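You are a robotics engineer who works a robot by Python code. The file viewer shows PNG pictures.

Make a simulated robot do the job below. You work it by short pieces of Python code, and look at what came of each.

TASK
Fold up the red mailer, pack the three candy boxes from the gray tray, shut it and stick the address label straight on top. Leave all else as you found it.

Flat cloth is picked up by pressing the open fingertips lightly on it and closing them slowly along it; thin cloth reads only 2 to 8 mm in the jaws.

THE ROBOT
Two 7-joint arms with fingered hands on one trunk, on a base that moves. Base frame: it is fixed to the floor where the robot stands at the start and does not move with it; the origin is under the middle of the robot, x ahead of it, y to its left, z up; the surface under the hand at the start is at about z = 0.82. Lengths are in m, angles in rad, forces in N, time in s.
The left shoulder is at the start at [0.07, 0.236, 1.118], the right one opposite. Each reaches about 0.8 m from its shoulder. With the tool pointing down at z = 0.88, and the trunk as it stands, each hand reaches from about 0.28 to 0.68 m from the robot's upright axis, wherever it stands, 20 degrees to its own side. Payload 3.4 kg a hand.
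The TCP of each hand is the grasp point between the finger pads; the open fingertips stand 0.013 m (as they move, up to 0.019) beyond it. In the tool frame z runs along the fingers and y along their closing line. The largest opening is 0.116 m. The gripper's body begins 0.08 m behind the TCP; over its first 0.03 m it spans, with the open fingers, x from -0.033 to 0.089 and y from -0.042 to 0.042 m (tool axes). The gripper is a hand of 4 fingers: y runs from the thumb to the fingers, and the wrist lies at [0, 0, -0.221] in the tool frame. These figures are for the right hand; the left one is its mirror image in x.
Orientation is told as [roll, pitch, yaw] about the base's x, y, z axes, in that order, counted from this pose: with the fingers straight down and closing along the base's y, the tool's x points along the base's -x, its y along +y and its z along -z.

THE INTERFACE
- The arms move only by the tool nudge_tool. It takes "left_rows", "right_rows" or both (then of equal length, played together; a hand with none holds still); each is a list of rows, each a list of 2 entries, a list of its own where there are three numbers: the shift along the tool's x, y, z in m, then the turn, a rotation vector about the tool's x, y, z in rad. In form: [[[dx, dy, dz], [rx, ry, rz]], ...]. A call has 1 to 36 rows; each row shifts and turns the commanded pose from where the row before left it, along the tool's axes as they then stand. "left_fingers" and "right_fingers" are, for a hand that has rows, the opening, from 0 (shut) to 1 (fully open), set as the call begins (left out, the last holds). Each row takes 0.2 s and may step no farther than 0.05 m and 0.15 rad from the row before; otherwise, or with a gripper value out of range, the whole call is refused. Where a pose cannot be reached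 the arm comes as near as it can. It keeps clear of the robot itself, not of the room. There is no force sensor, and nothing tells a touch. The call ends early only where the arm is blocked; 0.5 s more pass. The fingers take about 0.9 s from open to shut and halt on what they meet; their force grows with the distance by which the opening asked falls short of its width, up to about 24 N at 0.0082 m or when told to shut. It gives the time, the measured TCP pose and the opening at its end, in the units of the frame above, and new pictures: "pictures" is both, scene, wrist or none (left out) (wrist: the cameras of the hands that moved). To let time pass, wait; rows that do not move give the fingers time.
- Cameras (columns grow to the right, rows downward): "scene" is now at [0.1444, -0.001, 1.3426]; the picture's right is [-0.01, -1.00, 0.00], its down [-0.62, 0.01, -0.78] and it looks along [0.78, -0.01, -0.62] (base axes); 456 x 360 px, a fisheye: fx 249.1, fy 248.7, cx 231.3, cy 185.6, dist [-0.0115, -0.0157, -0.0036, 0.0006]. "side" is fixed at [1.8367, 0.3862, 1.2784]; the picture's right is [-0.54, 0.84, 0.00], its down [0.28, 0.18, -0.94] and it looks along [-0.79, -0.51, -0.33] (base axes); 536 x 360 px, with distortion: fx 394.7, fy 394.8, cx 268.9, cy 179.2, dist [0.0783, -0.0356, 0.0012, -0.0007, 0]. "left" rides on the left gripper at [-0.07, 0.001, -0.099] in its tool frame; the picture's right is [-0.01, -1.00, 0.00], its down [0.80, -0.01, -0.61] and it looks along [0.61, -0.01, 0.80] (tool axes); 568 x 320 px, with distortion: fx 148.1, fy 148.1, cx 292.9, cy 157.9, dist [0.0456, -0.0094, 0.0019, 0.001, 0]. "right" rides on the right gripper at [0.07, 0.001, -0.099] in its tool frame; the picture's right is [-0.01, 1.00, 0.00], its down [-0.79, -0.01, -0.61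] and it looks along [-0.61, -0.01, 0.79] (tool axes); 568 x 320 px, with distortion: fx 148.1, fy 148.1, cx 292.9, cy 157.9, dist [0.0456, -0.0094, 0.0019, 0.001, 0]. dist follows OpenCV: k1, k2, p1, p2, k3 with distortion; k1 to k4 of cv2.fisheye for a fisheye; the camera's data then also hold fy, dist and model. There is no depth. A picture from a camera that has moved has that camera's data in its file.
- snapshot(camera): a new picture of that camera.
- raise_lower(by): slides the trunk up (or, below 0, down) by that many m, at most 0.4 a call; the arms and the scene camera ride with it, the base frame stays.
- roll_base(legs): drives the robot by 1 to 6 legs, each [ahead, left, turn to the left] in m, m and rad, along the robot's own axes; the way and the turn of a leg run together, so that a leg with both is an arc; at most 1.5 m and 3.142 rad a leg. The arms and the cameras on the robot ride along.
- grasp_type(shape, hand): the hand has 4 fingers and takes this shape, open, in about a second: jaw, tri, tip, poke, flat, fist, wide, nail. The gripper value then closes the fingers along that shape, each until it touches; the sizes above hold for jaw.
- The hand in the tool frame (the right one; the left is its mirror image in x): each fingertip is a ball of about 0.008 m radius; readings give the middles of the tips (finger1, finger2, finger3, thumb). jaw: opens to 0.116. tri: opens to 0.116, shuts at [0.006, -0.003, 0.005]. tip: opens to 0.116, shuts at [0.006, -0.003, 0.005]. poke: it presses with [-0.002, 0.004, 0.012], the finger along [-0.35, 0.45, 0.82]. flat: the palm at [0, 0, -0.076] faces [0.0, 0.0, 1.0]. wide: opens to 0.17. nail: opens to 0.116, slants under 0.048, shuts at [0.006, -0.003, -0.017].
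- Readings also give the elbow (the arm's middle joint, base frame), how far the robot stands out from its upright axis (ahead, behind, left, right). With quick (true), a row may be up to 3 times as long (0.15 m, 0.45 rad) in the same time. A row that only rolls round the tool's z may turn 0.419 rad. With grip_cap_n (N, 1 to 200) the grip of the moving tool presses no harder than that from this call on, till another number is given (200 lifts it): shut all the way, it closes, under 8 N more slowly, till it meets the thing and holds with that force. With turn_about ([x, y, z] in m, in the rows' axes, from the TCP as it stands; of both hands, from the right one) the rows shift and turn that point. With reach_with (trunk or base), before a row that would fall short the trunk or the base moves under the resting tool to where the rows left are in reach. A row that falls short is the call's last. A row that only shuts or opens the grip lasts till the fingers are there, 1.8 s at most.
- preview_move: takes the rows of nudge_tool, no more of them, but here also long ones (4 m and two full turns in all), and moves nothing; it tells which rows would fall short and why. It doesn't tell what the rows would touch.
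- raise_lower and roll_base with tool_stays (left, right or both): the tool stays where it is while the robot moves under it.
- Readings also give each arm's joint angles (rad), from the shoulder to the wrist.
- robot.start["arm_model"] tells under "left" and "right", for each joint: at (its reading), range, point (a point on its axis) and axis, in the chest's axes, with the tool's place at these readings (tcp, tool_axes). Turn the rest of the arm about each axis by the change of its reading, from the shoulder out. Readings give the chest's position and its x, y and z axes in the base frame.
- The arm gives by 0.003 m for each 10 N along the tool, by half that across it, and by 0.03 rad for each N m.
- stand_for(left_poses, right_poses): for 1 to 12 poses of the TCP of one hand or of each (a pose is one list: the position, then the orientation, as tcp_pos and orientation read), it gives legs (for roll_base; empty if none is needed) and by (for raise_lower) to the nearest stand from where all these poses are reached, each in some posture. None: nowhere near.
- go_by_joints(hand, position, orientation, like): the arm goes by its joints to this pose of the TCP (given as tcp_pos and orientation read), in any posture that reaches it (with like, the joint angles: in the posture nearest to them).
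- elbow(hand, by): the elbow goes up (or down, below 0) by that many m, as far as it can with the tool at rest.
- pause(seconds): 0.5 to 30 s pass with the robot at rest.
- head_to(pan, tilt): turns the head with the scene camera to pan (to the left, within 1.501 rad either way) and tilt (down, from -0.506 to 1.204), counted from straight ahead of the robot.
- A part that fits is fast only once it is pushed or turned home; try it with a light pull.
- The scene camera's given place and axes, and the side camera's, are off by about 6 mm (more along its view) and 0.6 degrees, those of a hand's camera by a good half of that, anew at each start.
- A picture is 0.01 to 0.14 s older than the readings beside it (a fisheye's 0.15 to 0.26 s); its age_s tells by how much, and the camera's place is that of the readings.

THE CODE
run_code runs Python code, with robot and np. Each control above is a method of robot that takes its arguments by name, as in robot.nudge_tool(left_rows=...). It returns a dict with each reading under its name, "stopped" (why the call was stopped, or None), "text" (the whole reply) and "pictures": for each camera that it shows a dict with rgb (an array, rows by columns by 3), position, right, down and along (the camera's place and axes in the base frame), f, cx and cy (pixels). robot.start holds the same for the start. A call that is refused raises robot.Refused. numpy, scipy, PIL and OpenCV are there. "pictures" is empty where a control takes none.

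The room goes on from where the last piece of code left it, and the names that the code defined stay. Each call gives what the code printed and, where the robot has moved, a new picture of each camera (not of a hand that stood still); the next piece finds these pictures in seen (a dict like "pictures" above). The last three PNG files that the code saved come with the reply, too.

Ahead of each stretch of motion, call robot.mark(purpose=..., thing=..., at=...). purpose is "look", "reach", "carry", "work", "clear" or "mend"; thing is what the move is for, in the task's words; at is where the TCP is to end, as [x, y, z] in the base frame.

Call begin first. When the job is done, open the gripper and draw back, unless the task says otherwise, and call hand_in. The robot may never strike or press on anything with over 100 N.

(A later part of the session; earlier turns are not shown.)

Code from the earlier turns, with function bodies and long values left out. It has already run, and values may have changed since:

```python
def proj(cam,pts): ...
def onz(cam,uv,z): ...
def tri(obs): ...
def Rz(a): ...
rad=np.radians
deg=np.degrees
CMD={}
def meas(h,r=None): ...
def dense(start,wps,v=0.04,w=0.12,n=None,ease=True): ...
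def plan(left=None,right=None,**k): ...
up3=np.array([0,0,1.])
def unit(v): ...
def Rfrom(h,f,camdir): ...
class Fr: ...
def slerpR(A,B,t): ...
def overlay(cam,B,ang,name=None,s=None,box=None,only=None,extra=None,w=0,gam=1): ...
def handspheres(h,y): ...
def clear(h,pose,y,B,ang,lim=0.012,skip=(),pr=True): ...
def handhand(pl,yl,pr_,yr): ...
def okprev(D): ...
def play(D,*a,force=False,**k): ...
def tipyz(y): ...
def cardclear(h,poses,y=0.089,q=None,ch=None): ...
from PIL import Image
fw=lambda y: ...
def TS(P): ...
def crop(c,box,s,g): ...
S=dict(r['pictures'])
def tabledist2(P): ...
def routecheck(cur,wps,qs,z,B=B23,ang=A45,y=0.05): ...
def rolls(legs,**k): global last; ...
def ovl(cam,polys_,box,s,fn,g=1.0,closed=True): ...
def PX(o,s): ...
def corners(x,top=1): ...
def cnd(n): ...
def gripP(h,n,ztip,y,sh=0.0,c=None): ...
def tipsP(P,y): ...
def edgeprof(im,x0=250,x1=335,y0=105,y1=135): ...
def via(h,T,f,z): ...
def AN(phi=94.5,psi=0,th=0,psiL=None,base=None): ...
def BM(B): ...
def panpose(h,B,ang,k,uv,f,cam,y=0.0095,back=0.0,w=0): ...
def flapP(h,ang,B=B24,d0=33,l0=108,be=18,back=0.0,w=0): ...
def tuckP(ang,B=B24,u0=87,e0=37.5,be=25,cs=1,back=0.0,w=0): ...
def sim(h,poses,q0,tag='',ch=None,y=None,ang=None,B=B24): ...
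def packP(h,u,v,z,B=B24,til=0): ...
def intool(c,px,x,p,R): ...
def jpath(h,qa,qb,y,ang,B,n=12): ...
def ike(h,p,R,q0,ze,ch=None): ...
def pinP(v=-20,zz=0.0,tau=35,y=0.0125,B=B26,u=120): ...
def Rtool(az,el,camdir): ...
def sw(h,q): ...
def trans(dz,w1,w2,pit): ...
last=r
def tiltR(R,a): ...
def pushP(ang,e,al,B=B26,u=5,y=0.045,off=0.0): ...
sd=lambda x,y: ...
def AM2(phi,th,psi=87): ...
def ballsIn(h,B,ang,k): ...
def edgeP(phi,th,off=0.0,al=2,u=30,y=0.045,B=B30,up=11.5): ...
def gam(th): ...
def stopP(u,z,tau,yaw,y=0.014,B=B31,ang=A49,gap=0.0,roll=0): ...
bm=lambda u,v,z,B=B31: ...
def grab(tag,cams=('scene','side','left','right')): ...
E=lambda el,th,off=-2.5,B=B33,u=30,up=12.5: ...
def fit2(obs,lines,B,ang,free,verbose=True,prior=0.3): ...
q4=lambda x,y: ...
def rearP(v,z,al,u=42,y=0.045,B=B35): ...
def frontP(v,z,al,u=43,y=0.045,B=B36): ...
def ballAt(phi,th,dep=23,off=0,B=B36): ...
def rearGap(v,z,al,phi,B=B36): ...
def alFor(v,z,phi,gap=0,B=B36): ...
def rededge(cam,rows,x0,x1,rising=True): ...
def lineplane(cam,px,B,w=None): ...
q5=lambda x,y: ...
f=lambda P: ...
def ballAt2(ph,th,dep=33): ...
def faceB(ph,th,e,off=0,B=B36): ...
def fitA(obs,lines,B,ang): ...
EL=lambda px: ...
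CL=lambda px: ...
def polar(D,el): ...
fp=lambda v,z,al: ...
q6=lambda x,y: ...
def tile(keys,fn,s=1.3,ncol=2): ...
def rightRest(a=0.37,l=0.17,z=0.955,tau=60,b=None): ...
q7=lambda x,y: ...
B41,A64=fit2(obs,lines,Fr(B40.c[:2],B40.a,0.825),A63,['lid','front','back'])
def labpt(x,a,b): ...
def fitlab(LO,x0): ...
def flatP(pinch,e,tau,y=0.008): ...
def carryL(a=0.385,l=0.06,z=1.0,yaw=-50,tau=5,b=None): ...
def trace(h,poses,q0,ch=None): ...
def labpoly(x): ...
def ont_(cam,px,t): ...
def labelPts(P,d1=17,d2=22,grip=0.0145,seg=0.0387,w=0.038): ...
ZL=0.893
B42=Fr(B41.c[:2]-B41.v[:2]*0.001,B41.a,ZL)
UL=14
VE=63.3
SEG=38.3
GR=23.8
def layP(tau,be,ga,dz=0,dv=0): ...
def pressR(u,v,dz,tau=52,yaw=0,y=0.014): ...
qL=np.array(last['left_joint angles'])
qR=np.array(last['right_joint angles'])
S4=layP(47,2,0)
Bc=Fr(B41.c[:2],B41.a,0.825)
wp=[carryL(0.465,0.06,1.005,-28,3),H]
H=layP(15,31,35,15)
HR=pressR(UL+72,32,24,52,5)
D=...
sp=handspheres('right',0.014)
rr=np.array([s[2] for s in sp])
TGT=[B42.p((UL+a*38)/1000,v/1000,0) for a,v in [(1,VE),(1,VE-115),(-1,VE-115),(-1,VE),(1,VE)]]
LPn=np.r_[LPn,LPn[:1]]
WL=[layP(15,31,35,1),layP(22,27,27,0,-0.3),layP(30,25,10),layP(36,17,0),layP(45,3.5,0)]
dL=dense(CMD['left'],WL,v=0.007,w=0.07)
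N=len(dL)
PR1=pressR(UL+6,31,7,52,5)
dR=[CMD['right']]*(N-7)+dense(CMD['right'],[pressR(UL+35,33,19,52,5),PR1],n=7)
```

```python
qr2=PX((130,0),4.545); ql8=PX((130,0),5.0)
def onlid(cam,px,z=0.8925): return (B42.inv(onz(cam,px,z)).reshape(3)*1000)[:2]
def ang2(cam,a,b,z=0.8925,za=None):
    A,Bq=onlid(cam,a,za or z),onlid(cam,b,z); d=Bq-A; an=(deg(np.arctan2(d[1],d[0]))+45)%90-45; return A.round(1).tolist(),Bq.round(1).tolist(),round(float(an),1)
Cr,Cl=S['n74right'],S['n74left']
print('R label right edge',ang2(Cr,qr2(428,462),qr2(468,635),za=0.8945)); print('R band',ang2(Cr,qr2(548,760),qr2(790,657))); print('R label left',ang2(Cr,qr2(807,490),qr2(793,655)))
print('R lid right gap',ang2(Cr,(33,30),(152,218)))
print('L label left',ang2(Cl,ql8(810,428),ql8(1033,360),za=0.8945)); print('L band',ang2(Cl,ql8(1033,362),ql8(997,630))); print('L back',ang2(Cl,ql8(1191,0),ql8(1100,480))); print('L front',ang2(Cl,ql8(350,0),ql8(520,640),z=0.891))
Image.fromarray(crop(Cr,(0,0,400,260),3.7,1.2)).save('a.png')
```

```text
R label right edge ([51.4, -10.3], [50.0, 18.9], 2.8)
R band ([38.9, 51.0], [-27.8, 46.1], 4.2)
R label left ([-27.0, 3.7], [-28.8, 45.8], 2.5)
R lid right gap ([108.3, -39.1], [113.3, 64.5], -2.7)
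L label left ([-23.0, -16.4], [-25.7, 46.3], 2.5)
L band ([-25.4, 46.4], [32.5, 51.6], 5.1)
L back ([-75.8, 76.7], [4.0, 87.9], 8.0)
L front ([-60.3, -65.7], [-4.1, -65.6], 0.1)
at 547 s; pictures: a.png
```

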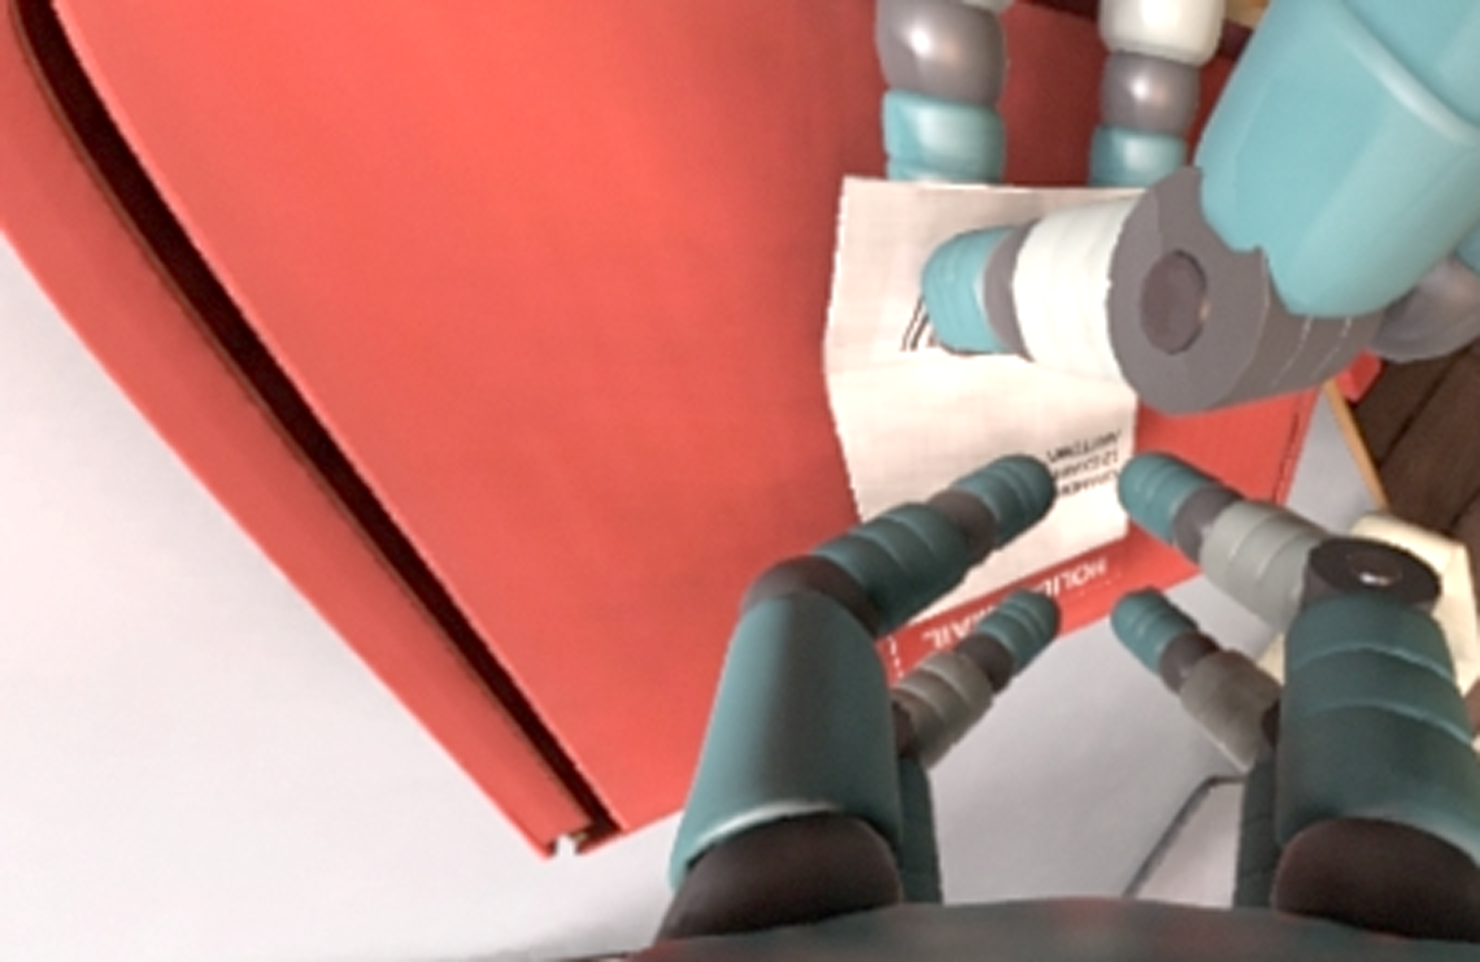

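```python
from scipy.ndimage import map_coordinates
def edgefit(cam,a,b,z,ch=1,n=14,hw=3.0,sign=0,B=B42,pr=''):
    """follow the 3D line between rough pixels a,b; refine across; return angle and ends in the box frame"""
    im=cam['rgb'].astype(float); g=im[...,ch] if ch<3 else im.sum(2)
    A=onz(cam,a,z).reshape(3); Bq=onz(cam,b,z).reshape(3); uv=proj(cam,np.array([A+(Bq-A)*t for t in np.linspace(0,1,n)])); out=[]
    for i,p in enumerate(uv):
        t=unit(uv[min(i+1,n-1)]-uv[max(i-1,0)]); nn=np.array([-t[1],t[0]]); s=np.linspace(-hw,hw,25); pts=p+s[:,None]*nn
        v=sum(map_coordinates(g,[pts[:,1]+k*t[1],pts[:,0]+k*t[0]],order=1,mode='nearest') for k in (-1,0,1)); d=np.abs(np.diff(v)); d=np.clip(d-0.4*d.max(),0,None); sm=(s[1:]+s[:-1])/2
        out.append((B.inv(onz(cam,p+nn*(d*sm).sum()/d.sum(),z)).reshape(3)*1000)[:2])
    out=np.array(out); c=out.mean(0); U,Sv,Vt=np.linalg.svd(out-c); an=(deg(np.arctan2(Vt[0,1],Vt[0,0]))+45)%90-45
    print(pr,'angle %.1f'%an,'from',out[0].round(1),'to',out[-1].round(1),'rms %.2f'%(Sv[1]/np.sqrt(n))); return an
q37=PX((0,0),3.7)
edgefit(Cr,q37(120,110),q37(612,818),0.8925,ch=0,hw=2.5,pr='R lid right')
edgefit(Cr,q37(20,262),q37(530,840),0.892,ch=1,pr='R strip outer')
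edgefit(Cr,q37(1066,635),q37(1190,580),0.8925,ch=1,hw=2.5,pr='R lid back')
edgefit(Cr,q37(830,395),q37(856,505),0.8935,ch=1,pr='R label right (B)')
edgefit(Cr,q37(925,617),q37(1120,541),0.8925,ch=1,hw=2.5,pr='R band')
edgefit(Cl,ql8(815,426),ql8(1025,362),0.893,ch=1,pr='L label left')
edgefit(Cl,ql8(1032,370),ql8(1010,540),0.8925,ch=1,hw=2.5,pr='L band')
edgefit(Cl,ql8(1185,10),ql8(1092,440),0.8925,ch=1,hw=4,pr='L back')
edgefit(Cl,ql8(353,10),ql8(510,620),0.891,ch=0,hw=4,pr='L front')
edgefit(Cl,ql8(228,10),ql8(415,580),0.892,ch=1,hw=3,pr='L wall')
print('hand yaw',deg(np.arctan2(*(-meas('left')[1][:,0]@np.stack([B42.v,B42.u],1)))))
```

```text
R lid right angle 0.3 from [109.1 -38.9] to [108.5  72.1] rms 0.05
R strip outer angle 0.4 from [120.8 -27.2] to [120.1  69.5] rms 0.01
R lid back angle 1.0 from [-6.5 77. ] to [-65.6  76.6] rms 1.07
R label right (B) angle 2.8 from [51.9 -6.7] to [50.8 15.4] rms 0.06
R band angle 3.3 from [39.5 49.5] to [-25.6  46.4] rms 0.34
L label left angle 3.1 from [-22.9 -14. ] to [-26.1  42.4] rms 0.09
L band angle 2.2 from [-24.   46.8] to [ 9.4 48.5] rms 0.24
L back angle -0.3 from [-74.5  75.3] to [-7.4 75.2] rms 0.08
L front angle -0.0 from [-59.7 -65.9] to [ -7.  -65.7] rms 0.08
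L wall angle 0.1 from [-58.4 -75.7] to [-15.1 -75.6] rms 0.03
hand yaw -179.95617819349877
at 547 s; pictures: none, as the robot has not moved
```

```python
p0,R0=CMD['left']; Pn=(p0,Rz(rad(-2.8))@R0)
dL=dense(CMD['left'],[Pn],n=3)
robot.mark(purpose='carry',thing='address label (set it straight)',at=list(map(float,p0)))
r=play({'left':dL}); grab('n75'); Cr,Cl=S['n75right'],S['n75left']
a=ovl(Cr,[TGT],(190,20,340,200),5,None); b=ovl(Cl,[TGT],(240,20,390,200),5,None); Image.fromarray(np.concatenate([a,b],1)).save('a.png')
def pxof(cam,u,v,z=0): return proj(cam,B42.p(u/1000,v/1000,z/1000))
edgefit(Cr,pxof(Cr,52.5,-6),pxof(Cr,52.5,14),0.8935,ch=1,hw=4,pr='R label right (B)')
edgefit(Cr,pxof(Cr,38,48),pxof(Cr,-18,48),0.8925,ch=1,hw=3,pr='R band')
edgefit(Cl,pxof(Cl,-22.5,-11),pxof(Cl,-22.5,42),0.893,ch=1,hw=4,pr='L label left')
edgefit(Cl,pxof(Cl,-18,47.5),pxof(Cl,9,47.5),0.8925,ch=1,hw=3,pr='L band')
edgefit(Cl,pxof(Cl,-70,75.3),pxof(Cl,-10,75.3),0.8925,ch=1,hw=4,pr='L back');
```

```text
left [0.5901 0.1118 0.9133] rpy [-0.785 -0.004  0.445] err mm [-0.6 -0.7 -1. ] rad [ 0.002 -0.003  0.005] w 0.0 q [0.995, 0.419, -1.491, 1.953, 0.244, -1.518, -1.689] elb [0.7647, 0.4387, 1.0693]
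t 548.4 stopped None base [0.345, 0.5438, -1.076] chest [0.3436, 0.5388, 1.2135]
R label right (B) angle 2.9 from [51.9 -6.2] to [50.8 13.8] rms 0.04
R band angle 1.9 from [37.7 49.2] to [-17.8  46.8] rms 0.56
L label left angle 2.1 from [-23.7 -11.4] to [-25.6  39.5] rms 0.12
L band angle 2.7 from [-17.8  48.3] to [ 9.7 49.4] rms 0.23
L back angle -0.4 from [-70.1  77. ] to [-9.7 76.5] rms 0.09
at 548 s; pictures: scene, side, a.png
```

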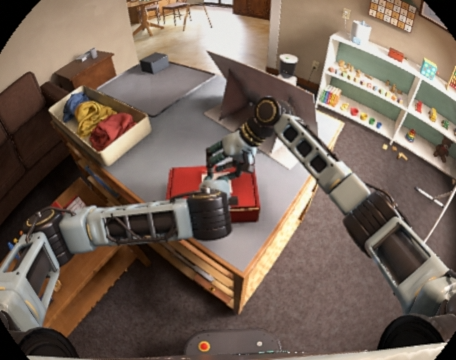

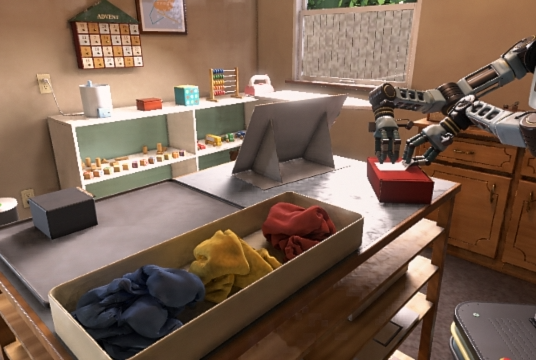

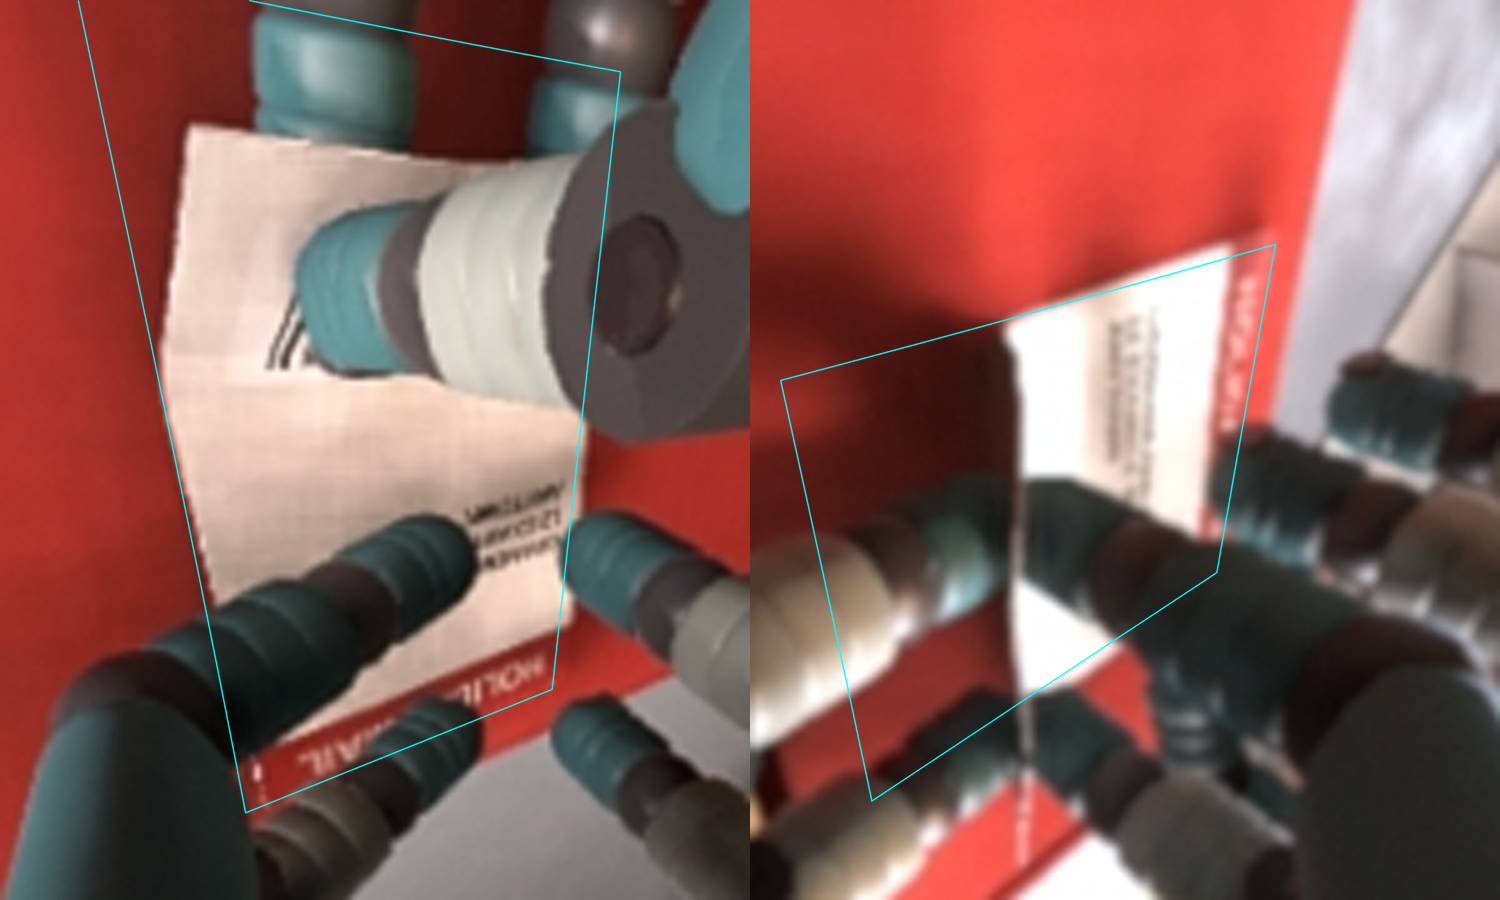

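```python
PR2=pressR(UL+2,31,-2.3,52,5)
dR=dense(CMD['right'],[PR2],n=4); dL=dense(CMD['left'],[(p0,Rz(rad(0.5))@R0)],n=4)
print(handhand(dL[-1],0.013,PR2,0.014))
robot.mark(purpose='work',thing='address label (press it on)',at=list(map(float,PR2[0])))
r=play({'left':dL,'right':dR}); grab('n76'); Cr,Cl=S['n76right'],S['n76left']
pr_,Rr=meas('right'); print((B42.inv(np.array([pr_+Rr@np.array(x) for x in last['right_fingertips']]))*1000).round(1).tolist())
a=ovl(Cr,[TGT],(190,20,340,200),5,None); b=ovl(Cl,[TGT],(240,20,390,200),5,None); Image.fromarray(np.concatenate([a,b],1)).save('a.png')
overlay(S['n76side'],Bc,A64,'b.png',box=(355,120,455,210),only=[],gam=0.8)
```

```text
(0.014, 'proxb-', 'cam')
left [0.59   0.1121 0.914 ] rpy [-0.785 -0.003  0.499] err mm [-0.7 -0.4 -0.3] rad [ 0.002 -0.002  0.001] w 0.0 q [0.988, 0.389, -1.487, 1.93, 0.229, -1.564, -1.653] elb [0.7576, 0.4354, 1.0684]
right [0.625  0.0598 0.9108] rpy [ 0.666 -0.002 -0.995] err mm [-1.3 -1.   1.1] rad [-0.    -0.003 -0.001] w 0.0118 q [0.906, 0.161, -0.752, 1.073, 1.253, -1.414, -1.103] elb [0.2537, 0.1535, 1.0568]
t 549.8 stopped None base [0.345, 0.5437, -1.076] chest [0.3433, 0.5388, 1.2135]
[[-3.5, 9.6, 22.1], [-6.8, 48.8, 22.6], [15.2, 50.1, 6.5], [17.8, 13.1, 7.1]]
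b.png box (355, 120, 455, 210) s 11.111
at 550 s; pictures: scene, right, left, side, a.png, b.png
```

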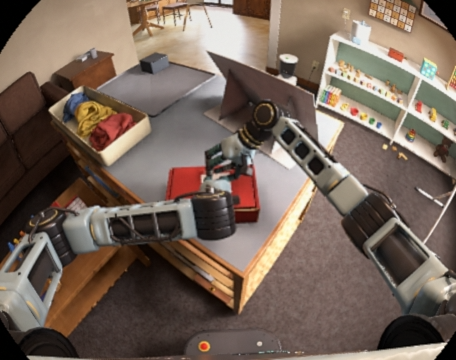

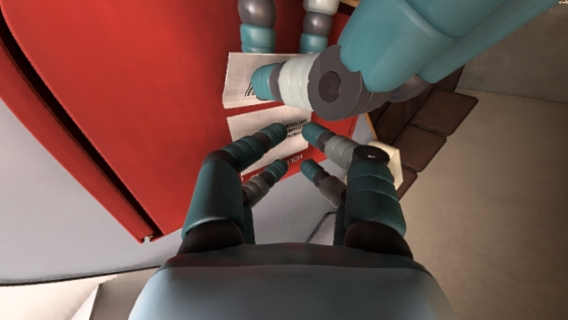

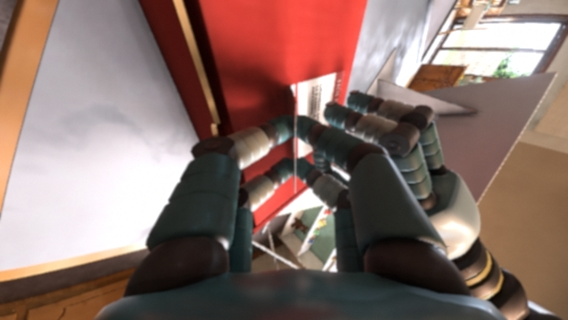

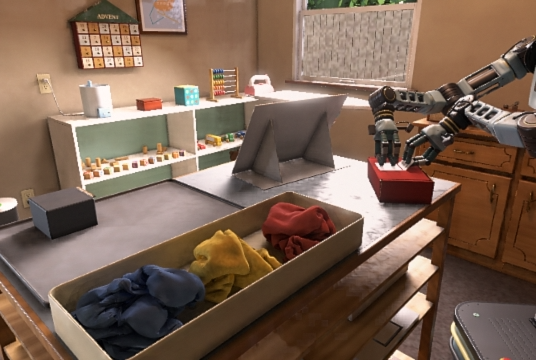

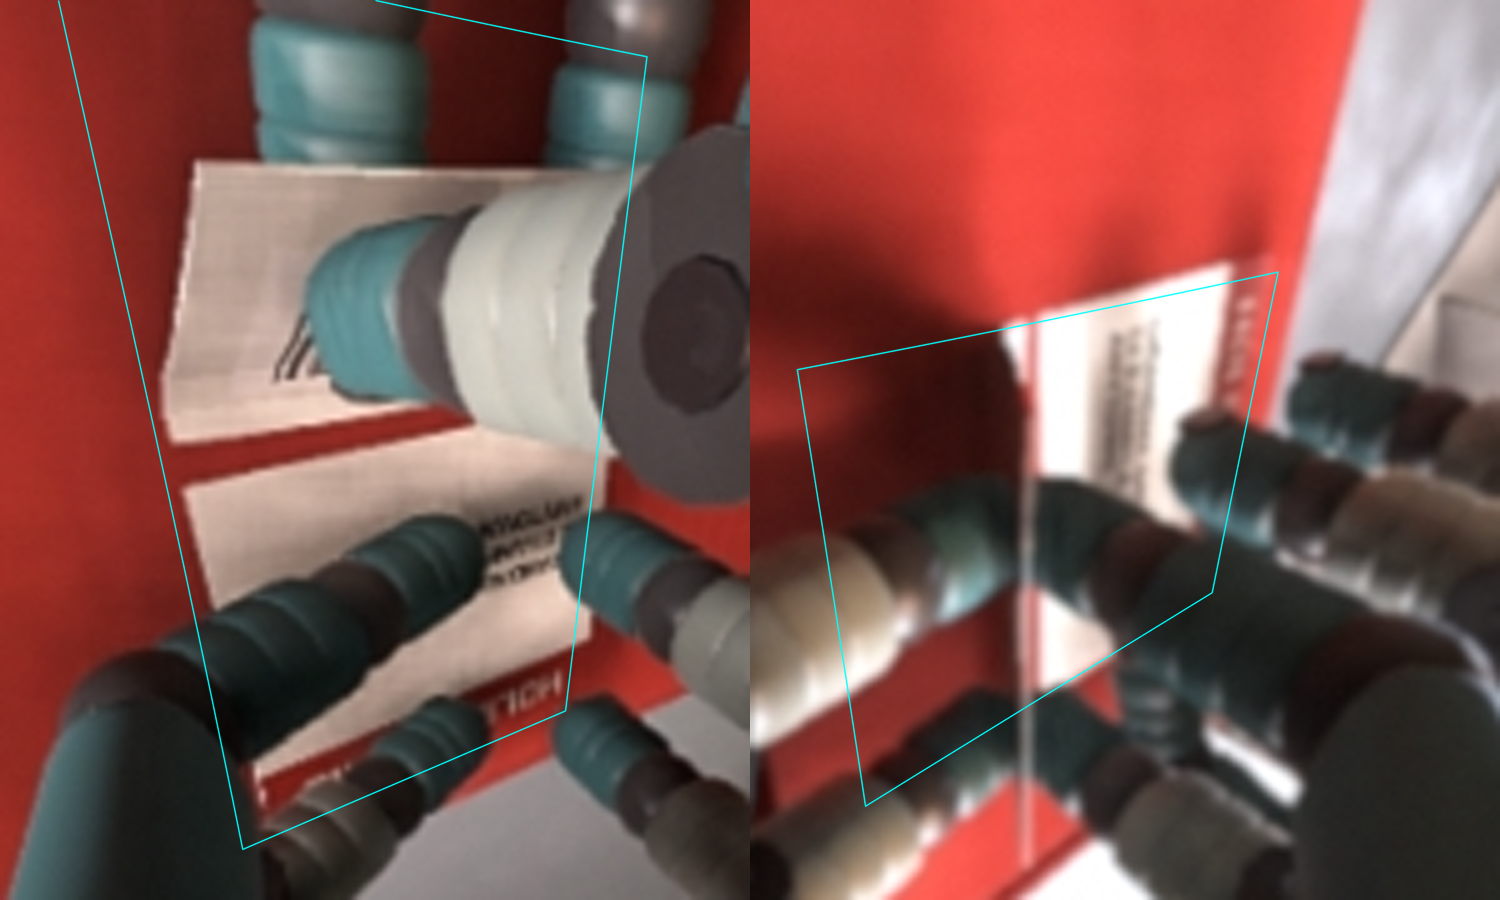

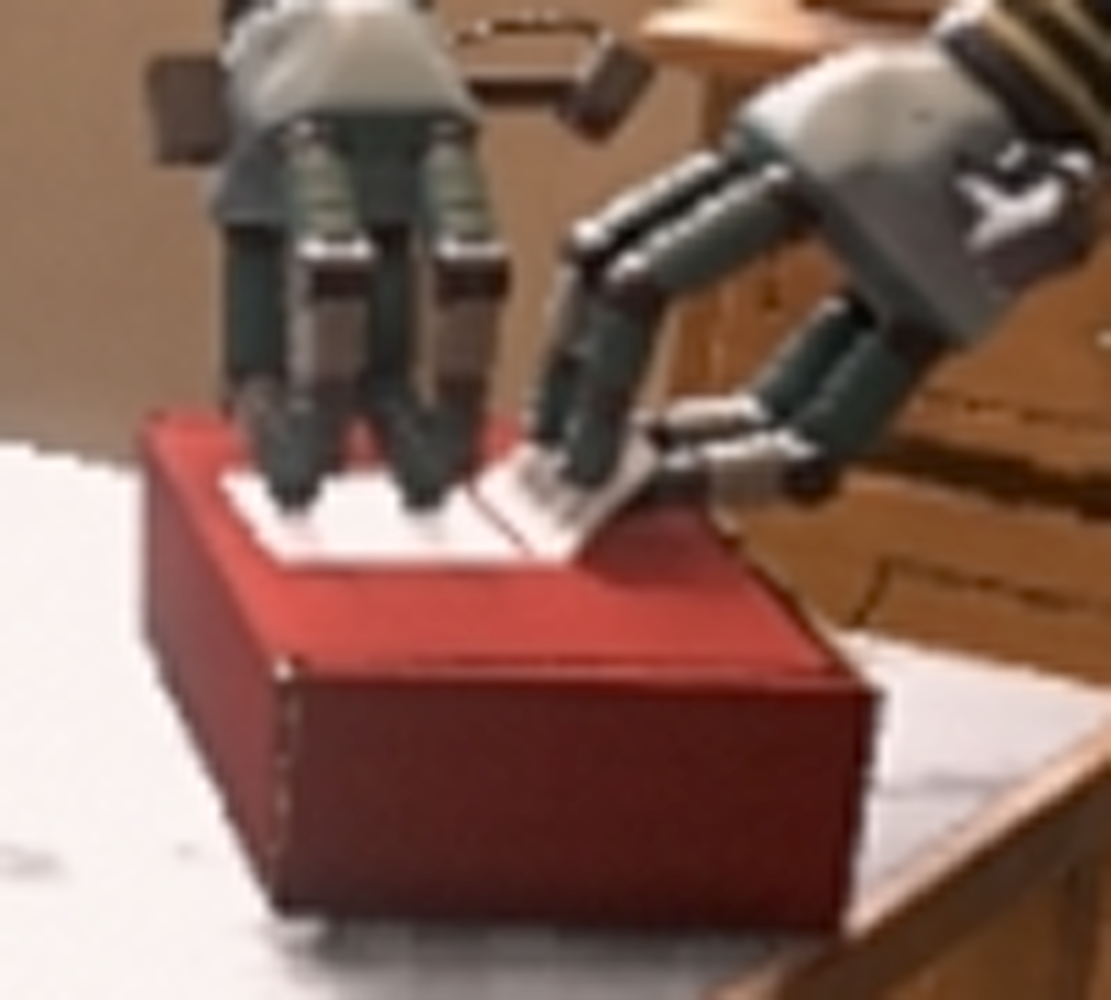

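```python
p0,R0=CMD['left']; fz=R0[:,2]
W=[(p0+up3*0.002-fz*0.003,R0),(p0+up3*0.003-fz*0.03,R0),(p0-fz*0.045-B42.v*0.035-B42.u*0.02+up3*0.01,R0)]
dL=[CMD['left']]+dense(CMD['left'],W[:2],v=0.009)+dense(W[1],W[2:],v=0.02)
robot.mark(purpose='clear',thing='address label',at=list(map(float,dL[-1][0])))
r=play({'left':dL},lf=fw(0.0135)); grab('n77'); Cr,Cl=S['n77right'],S['n77left']
a=ovl(Cr,[TGT],(170,0,340,200),4.5,None); b=ovl(Cl,[TGT],(220,20,390,220),4.5,None); Image.fromarray(np.concatenate([a,b],1)).save('a.png')
overlay(S['n77side'],Bc,A64,'b.png',box=(355,120,455,210),only=[],gam=0.8)
```

```text
left [0.5768 0.1788 0.9552] rpy [-0.79  -0.006  0.502] err mm [ 0.1 -2.  -0.9] rad [-0.001 -0.007  0.004] w 0.0113 q [0.986, 0.464, -1.482, 2.243, 0.241, -1.796, -1.599] elb [0.7711, 0.4494, 1.07]
t 553.1 stopped None base [0.345, 0.5437, -1.076] chest [0.3435, 0.5389, 1.2135]
b.png box (355, 120, 455, 210) s 11.111
at 553 s; pictures: scene, left, side, a.png, b.png
```

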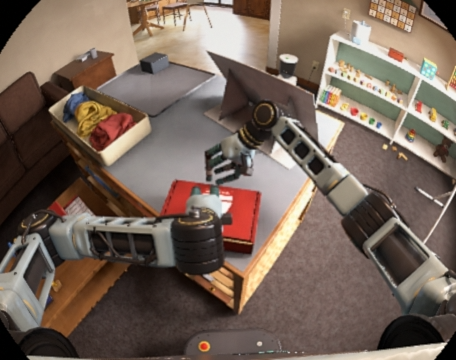

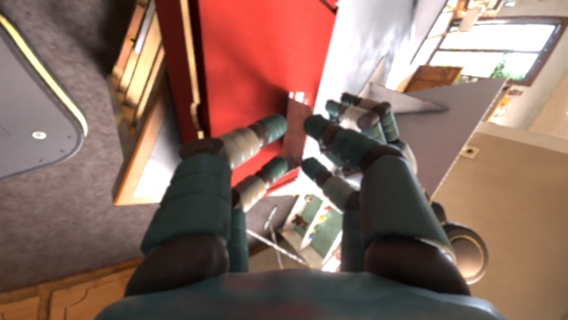

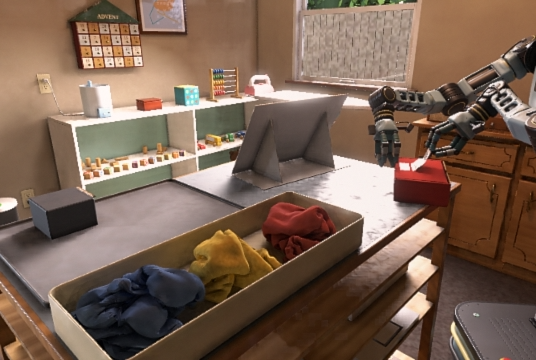

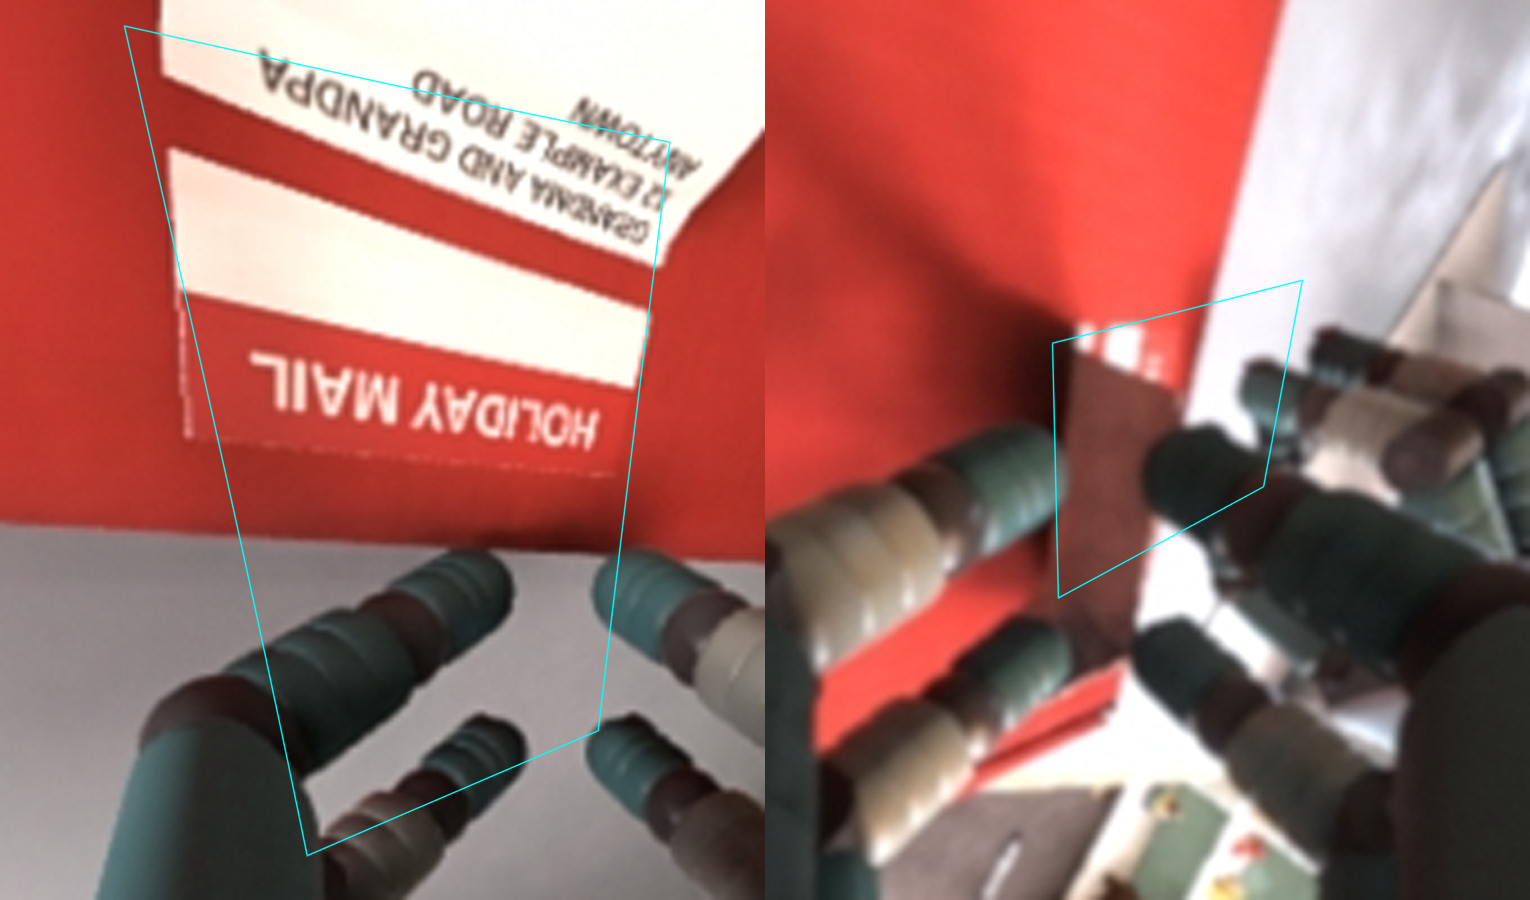

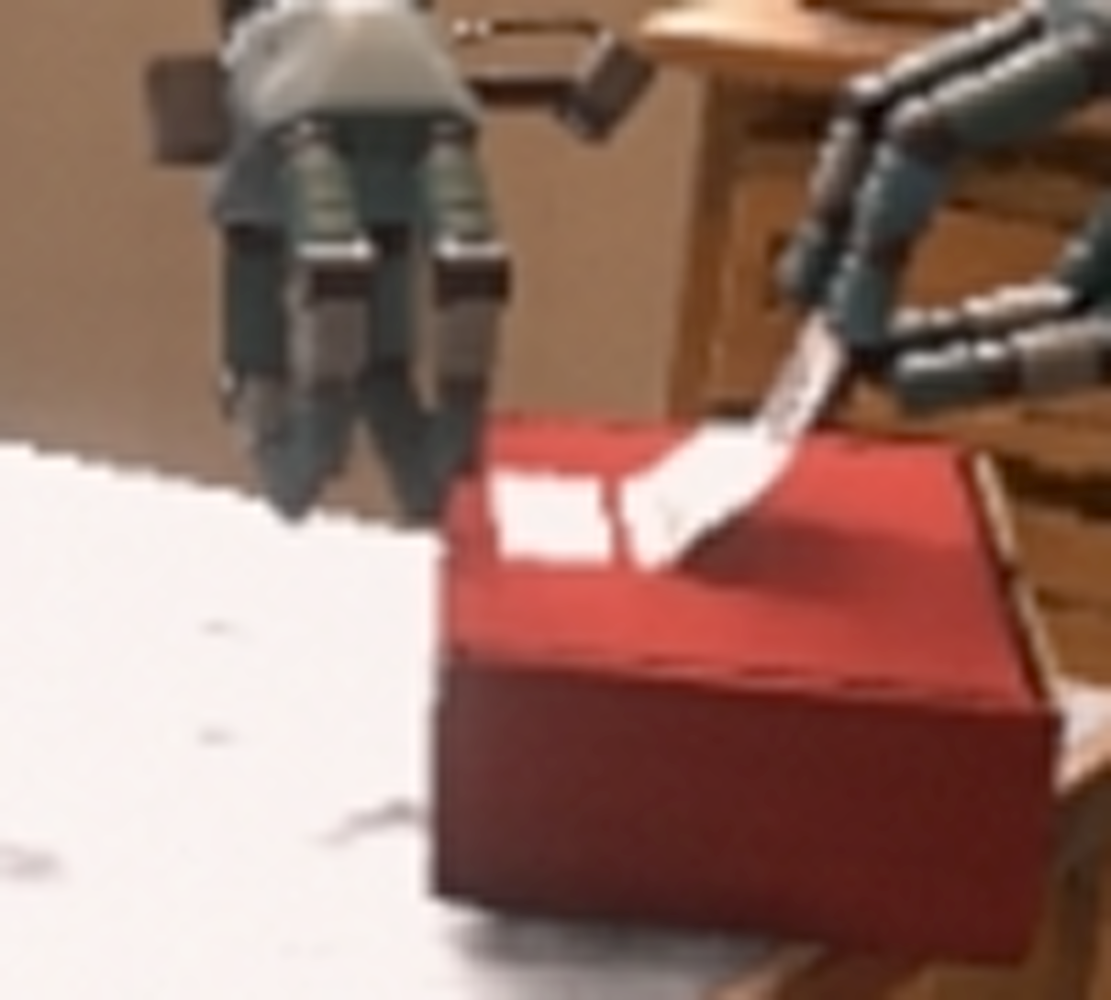

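```python
Image.fromarray(crop(S['n77scene'],(150,160,280,275),9,1.0)).save('a.png')
Image.fromarray(crop(S['n77right'],(0,0,568,320),2.6,1.0)).save('b.png')
Image.fromarray(crop(S['n77left'],(230,60,370,200),8,1.5)).save('c.png')
pl,Rl=meas('left'); print(np.round(np.array(last['left_fingertips'])*1000,1))
```

```text
[[-19.4  13.4   4.7]
 [ 18.8  13.3   4.2]
 [ 19.  -14.2   4.8]
 [-18.  -14.4   5.4]]
at 553 s; pictures: a.png, b.png, c.png
```

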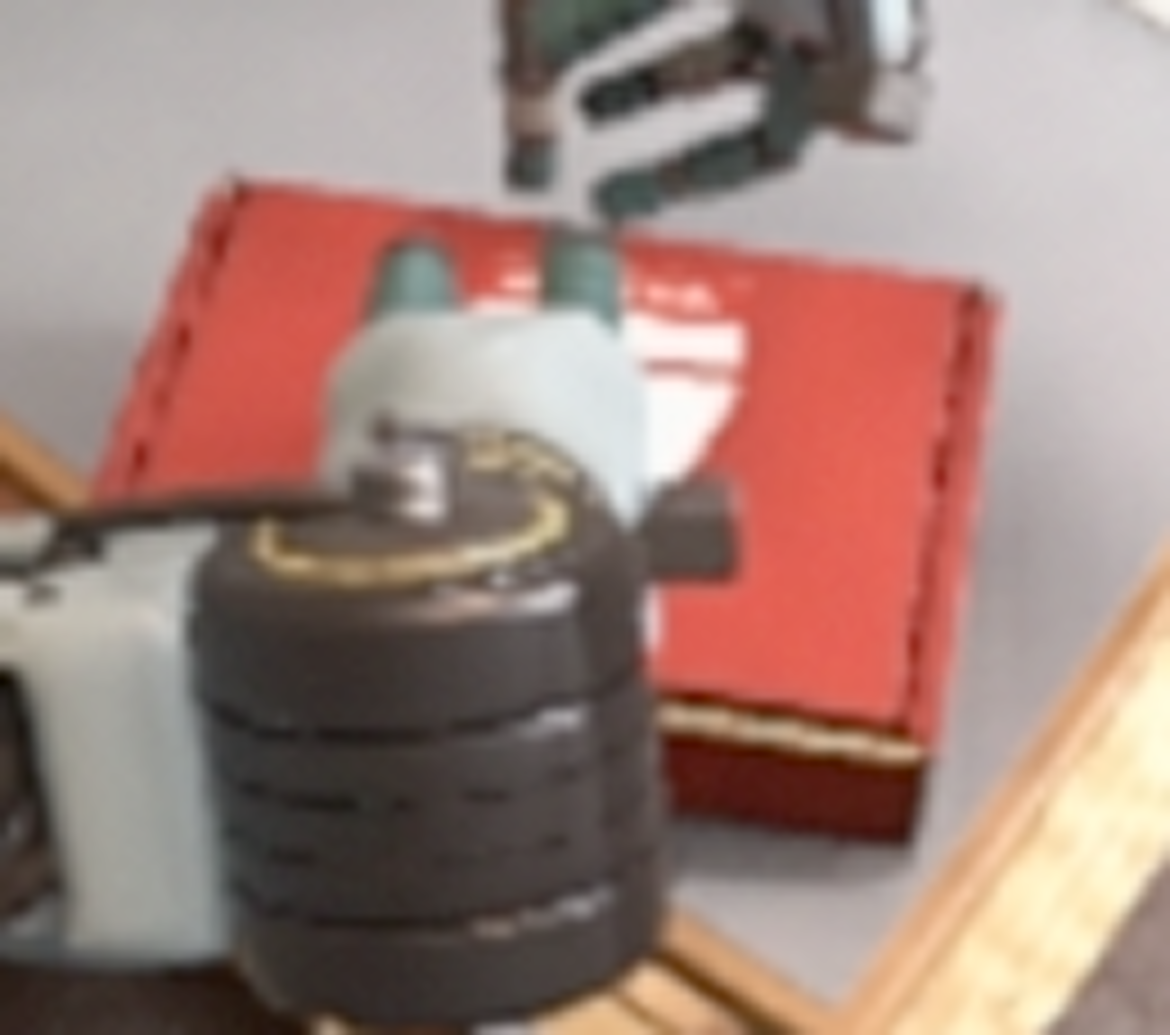

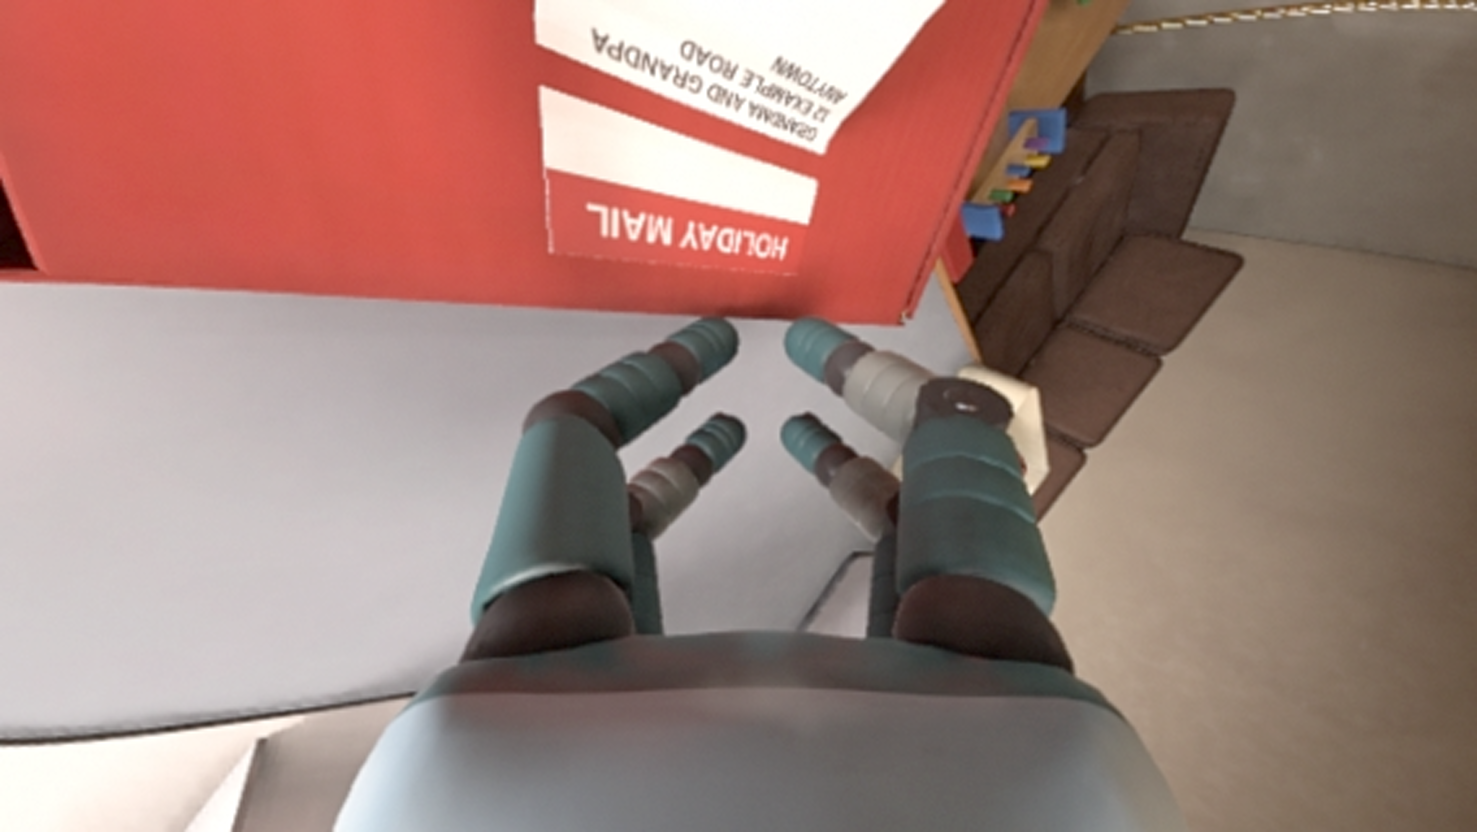

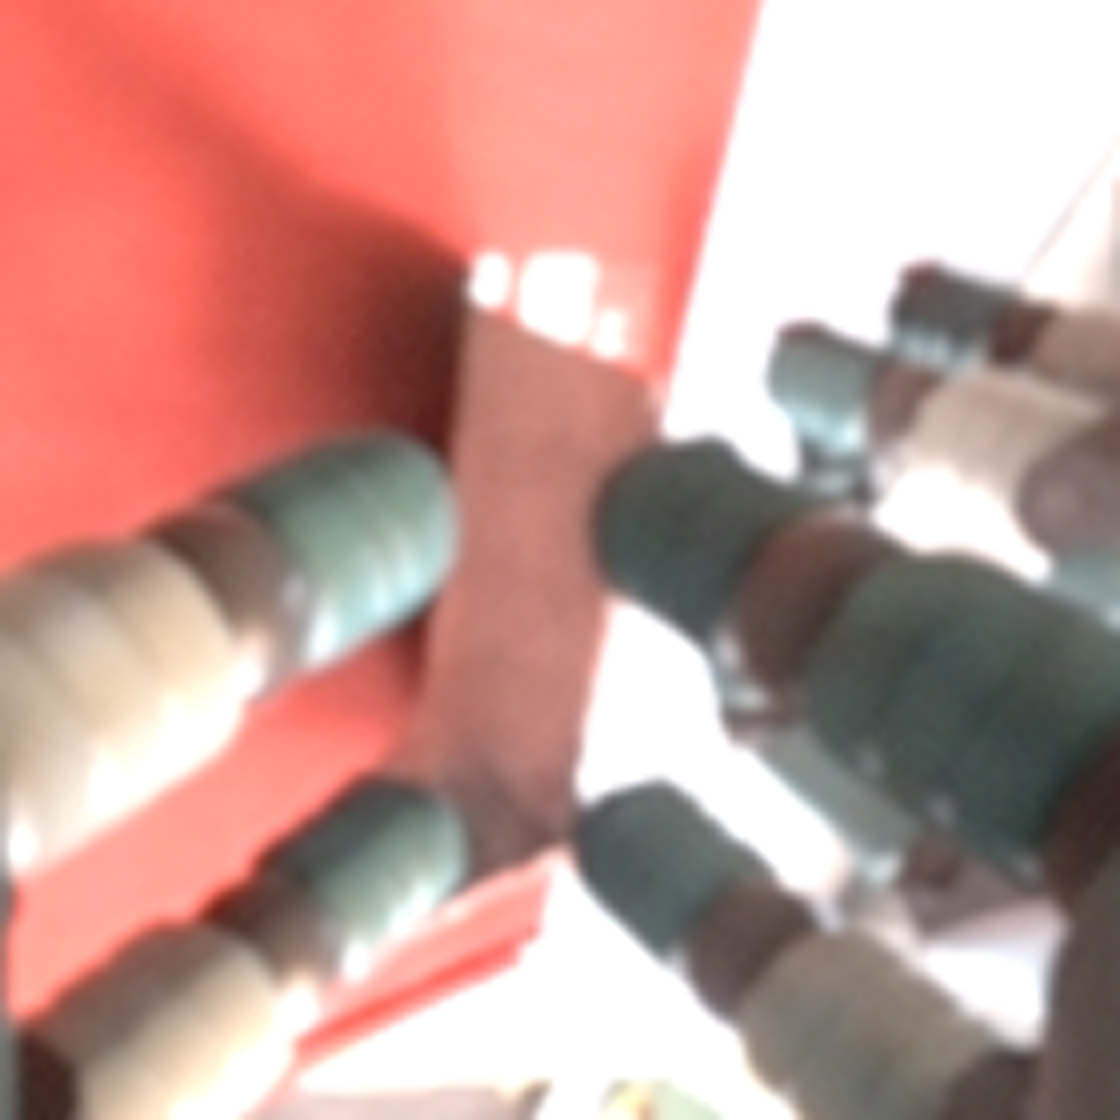

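```python
Cs,Cl,Cr,Cc=S['n77side'],S['n77left'],S['n77right'],S['n77scene']
qs8=PX((355,120),11.111); q8=lambda x,y:qs8(x+4,y+5); qc=PX((150,160),9); q26=PX((0,0),2.6); ql9=PX((230,60),8)
obs=[(Cs,'oL',(-119.1,72.5,-1.5),q8(435,893)),(Cs,'oL',(-119.1,-72.5,-1.5),q8(1030,958)),(Cs,'front',(-115.6,-140,-1.5),q8(1062,715)),(Cs,'front',(115.6,-140,0),q8(982,456)),
(Cc,'lid',(-107.4,139.6,-1.5),qc(245,181)),(Cc,'lid',(107.4,139.6,-1.5),qc(968,282)),(Cc,'lid',(107.4,281,-1.5),qc(893,722)),(Cc,'front',(115.6,-140,0),qc(923,753)),(Cc,'front',(115.6,-71.4,-1.5),qc(908,843)),
(Cr,'lid',(107.4,142,-1.5),q26(45,272)),(Cr,'back',(-115.6,139.6,-1.5),q26(903,324))]
lines=[(Cr,'back',(-115,139.6,-1.5),(115,139.6,-1.5),q26(20,283)),(Cr,'back',(-115,139.6,-1.5),(115,139.6,-1.5),q26(600,311))]
B43,A65=fit2(obs,lines,Fr(B41.c[:2]-B41.v[:2]*0.06,B41.a-rad(10),0.8245),A64,['lid','front','back'])
print('corners TS',[TS(B43.p(a,b,0)).round(3)[:2].tolist() for a in (-.119,.119) for b in (-.072,.072)],'centre',TS(B43.c).round(3))
BL=Fr(B43.c[:2],B43.a,0.8925)
for nm,a,b in [('near',ql9(657,388),q8(842,345)),('far',ql9(570,845),q8(820,315))]:
    P,res=tri([(Cl,a),(Cs,b)]); print(nm,'box',(BL.inv(P)*1000).round(1),'tool',((P-pl)@Rl*1000).round(1),res)
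print('L tips box',(BL.inv(np.array([pl+Rl@np.array(x) for x in last['left_fingertips']]))*1000).round(1).tolist())
pr_,Rr=meas('right'); print('R tips box',(BL.inv(np.array([pr_+Rr@np.array(x) for x in last['right_fingertips']]))*1000).round(1).tolist())
edgefit(Cr,q26(553,171),q26(805,222),0.8925,ch=1,B=BL,pr='band'); edgefit(Cr,q26(100,286),q26(640,313),0.8925,ch=1,B=BL,pr='lid back'); edgefit(Cr,q26(546,88),q26(812,181),0.8925,ch=1,B=BL,pr='stripe far'); edgefit(Cr,q26(541,45),q26(820,152),0.8925,ch=1,B=BL,pr='stripe near')
print('far corners',[(BL.inv(onz(Cr,q26(*p),0.8925)).reshape(3)*1000).round(1) for p in [(552,253),(795,273)]])
overlay(Cs,B43,A65,'a.png',box=(385,130,460,215),only=['lid','front','oL'],gam=0.8)
```

```text
c [0.5913 0.1522 0.8245] a -164.36 {'lid': 94.9, 'front': 89.1, 'back': 85.9} phi -0.8 res [[-0.4, 0.8], [0.4, 0.7], [1.6, -0.7], [-0.7, -0.6], [-0.3, -0.5], [-1.5, -1.4], [-0.2, -0.7], [-0.4, -0.9], [-0.5, 0.2], [-0.3, -2.9], [0.5, 0.2]] [2.6 0.7] shift [-3.7 -8.8  0. ] -2.4
corners TS [[0.234, -0.047], [0.297, 0.083], [0.02, 0.057], [0.082, 0.187]] centre [0.158 0.07  0.824]
near box [-23.5 -18.5  63.3] tool [-27.  -12.7  12.2] [array([1. , 0.5]), array([0.1, 0.2])]
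far box [ 26.5 -16.   60.6] tool [22.3 -4.7  7.5] [array([-1.4, -0.8]), array([-0.2, -0.4])]
L tips box [[-10.8, -39.8, 50.0], [26.5, -31.4, 50.2], [22.3, -12.1, 69.3], [-13.9, -19.9, 69.2]]
R tips box [[-15.1, 75.1, 22.6], [-26.7, 112.6, 23.1], [-6.1, 119.0, 6.1], [6.2, 82.4, 5.0]]
band angle 2.2 from [46.9 48. ] to [-26.8  45.2] rms 0.04
lid back angle -0.4 from [103.7  76.3] to [26.2 76.8] rms 0.05
stripe far angle 1.8 from [47.8 35.2] to [-25.4  32.9] rms 0.05
stripe near angle 2.6 from [48.4 29.4] to [-25.5  26.3] rms 0.14
far corners [array([47.5, 64.4,  0. ]), array([-28.2,  60.6,   0. ])]
a.png box (385, 130, 460, 215) s 11.765
at 553 s; pictures: a.png
```

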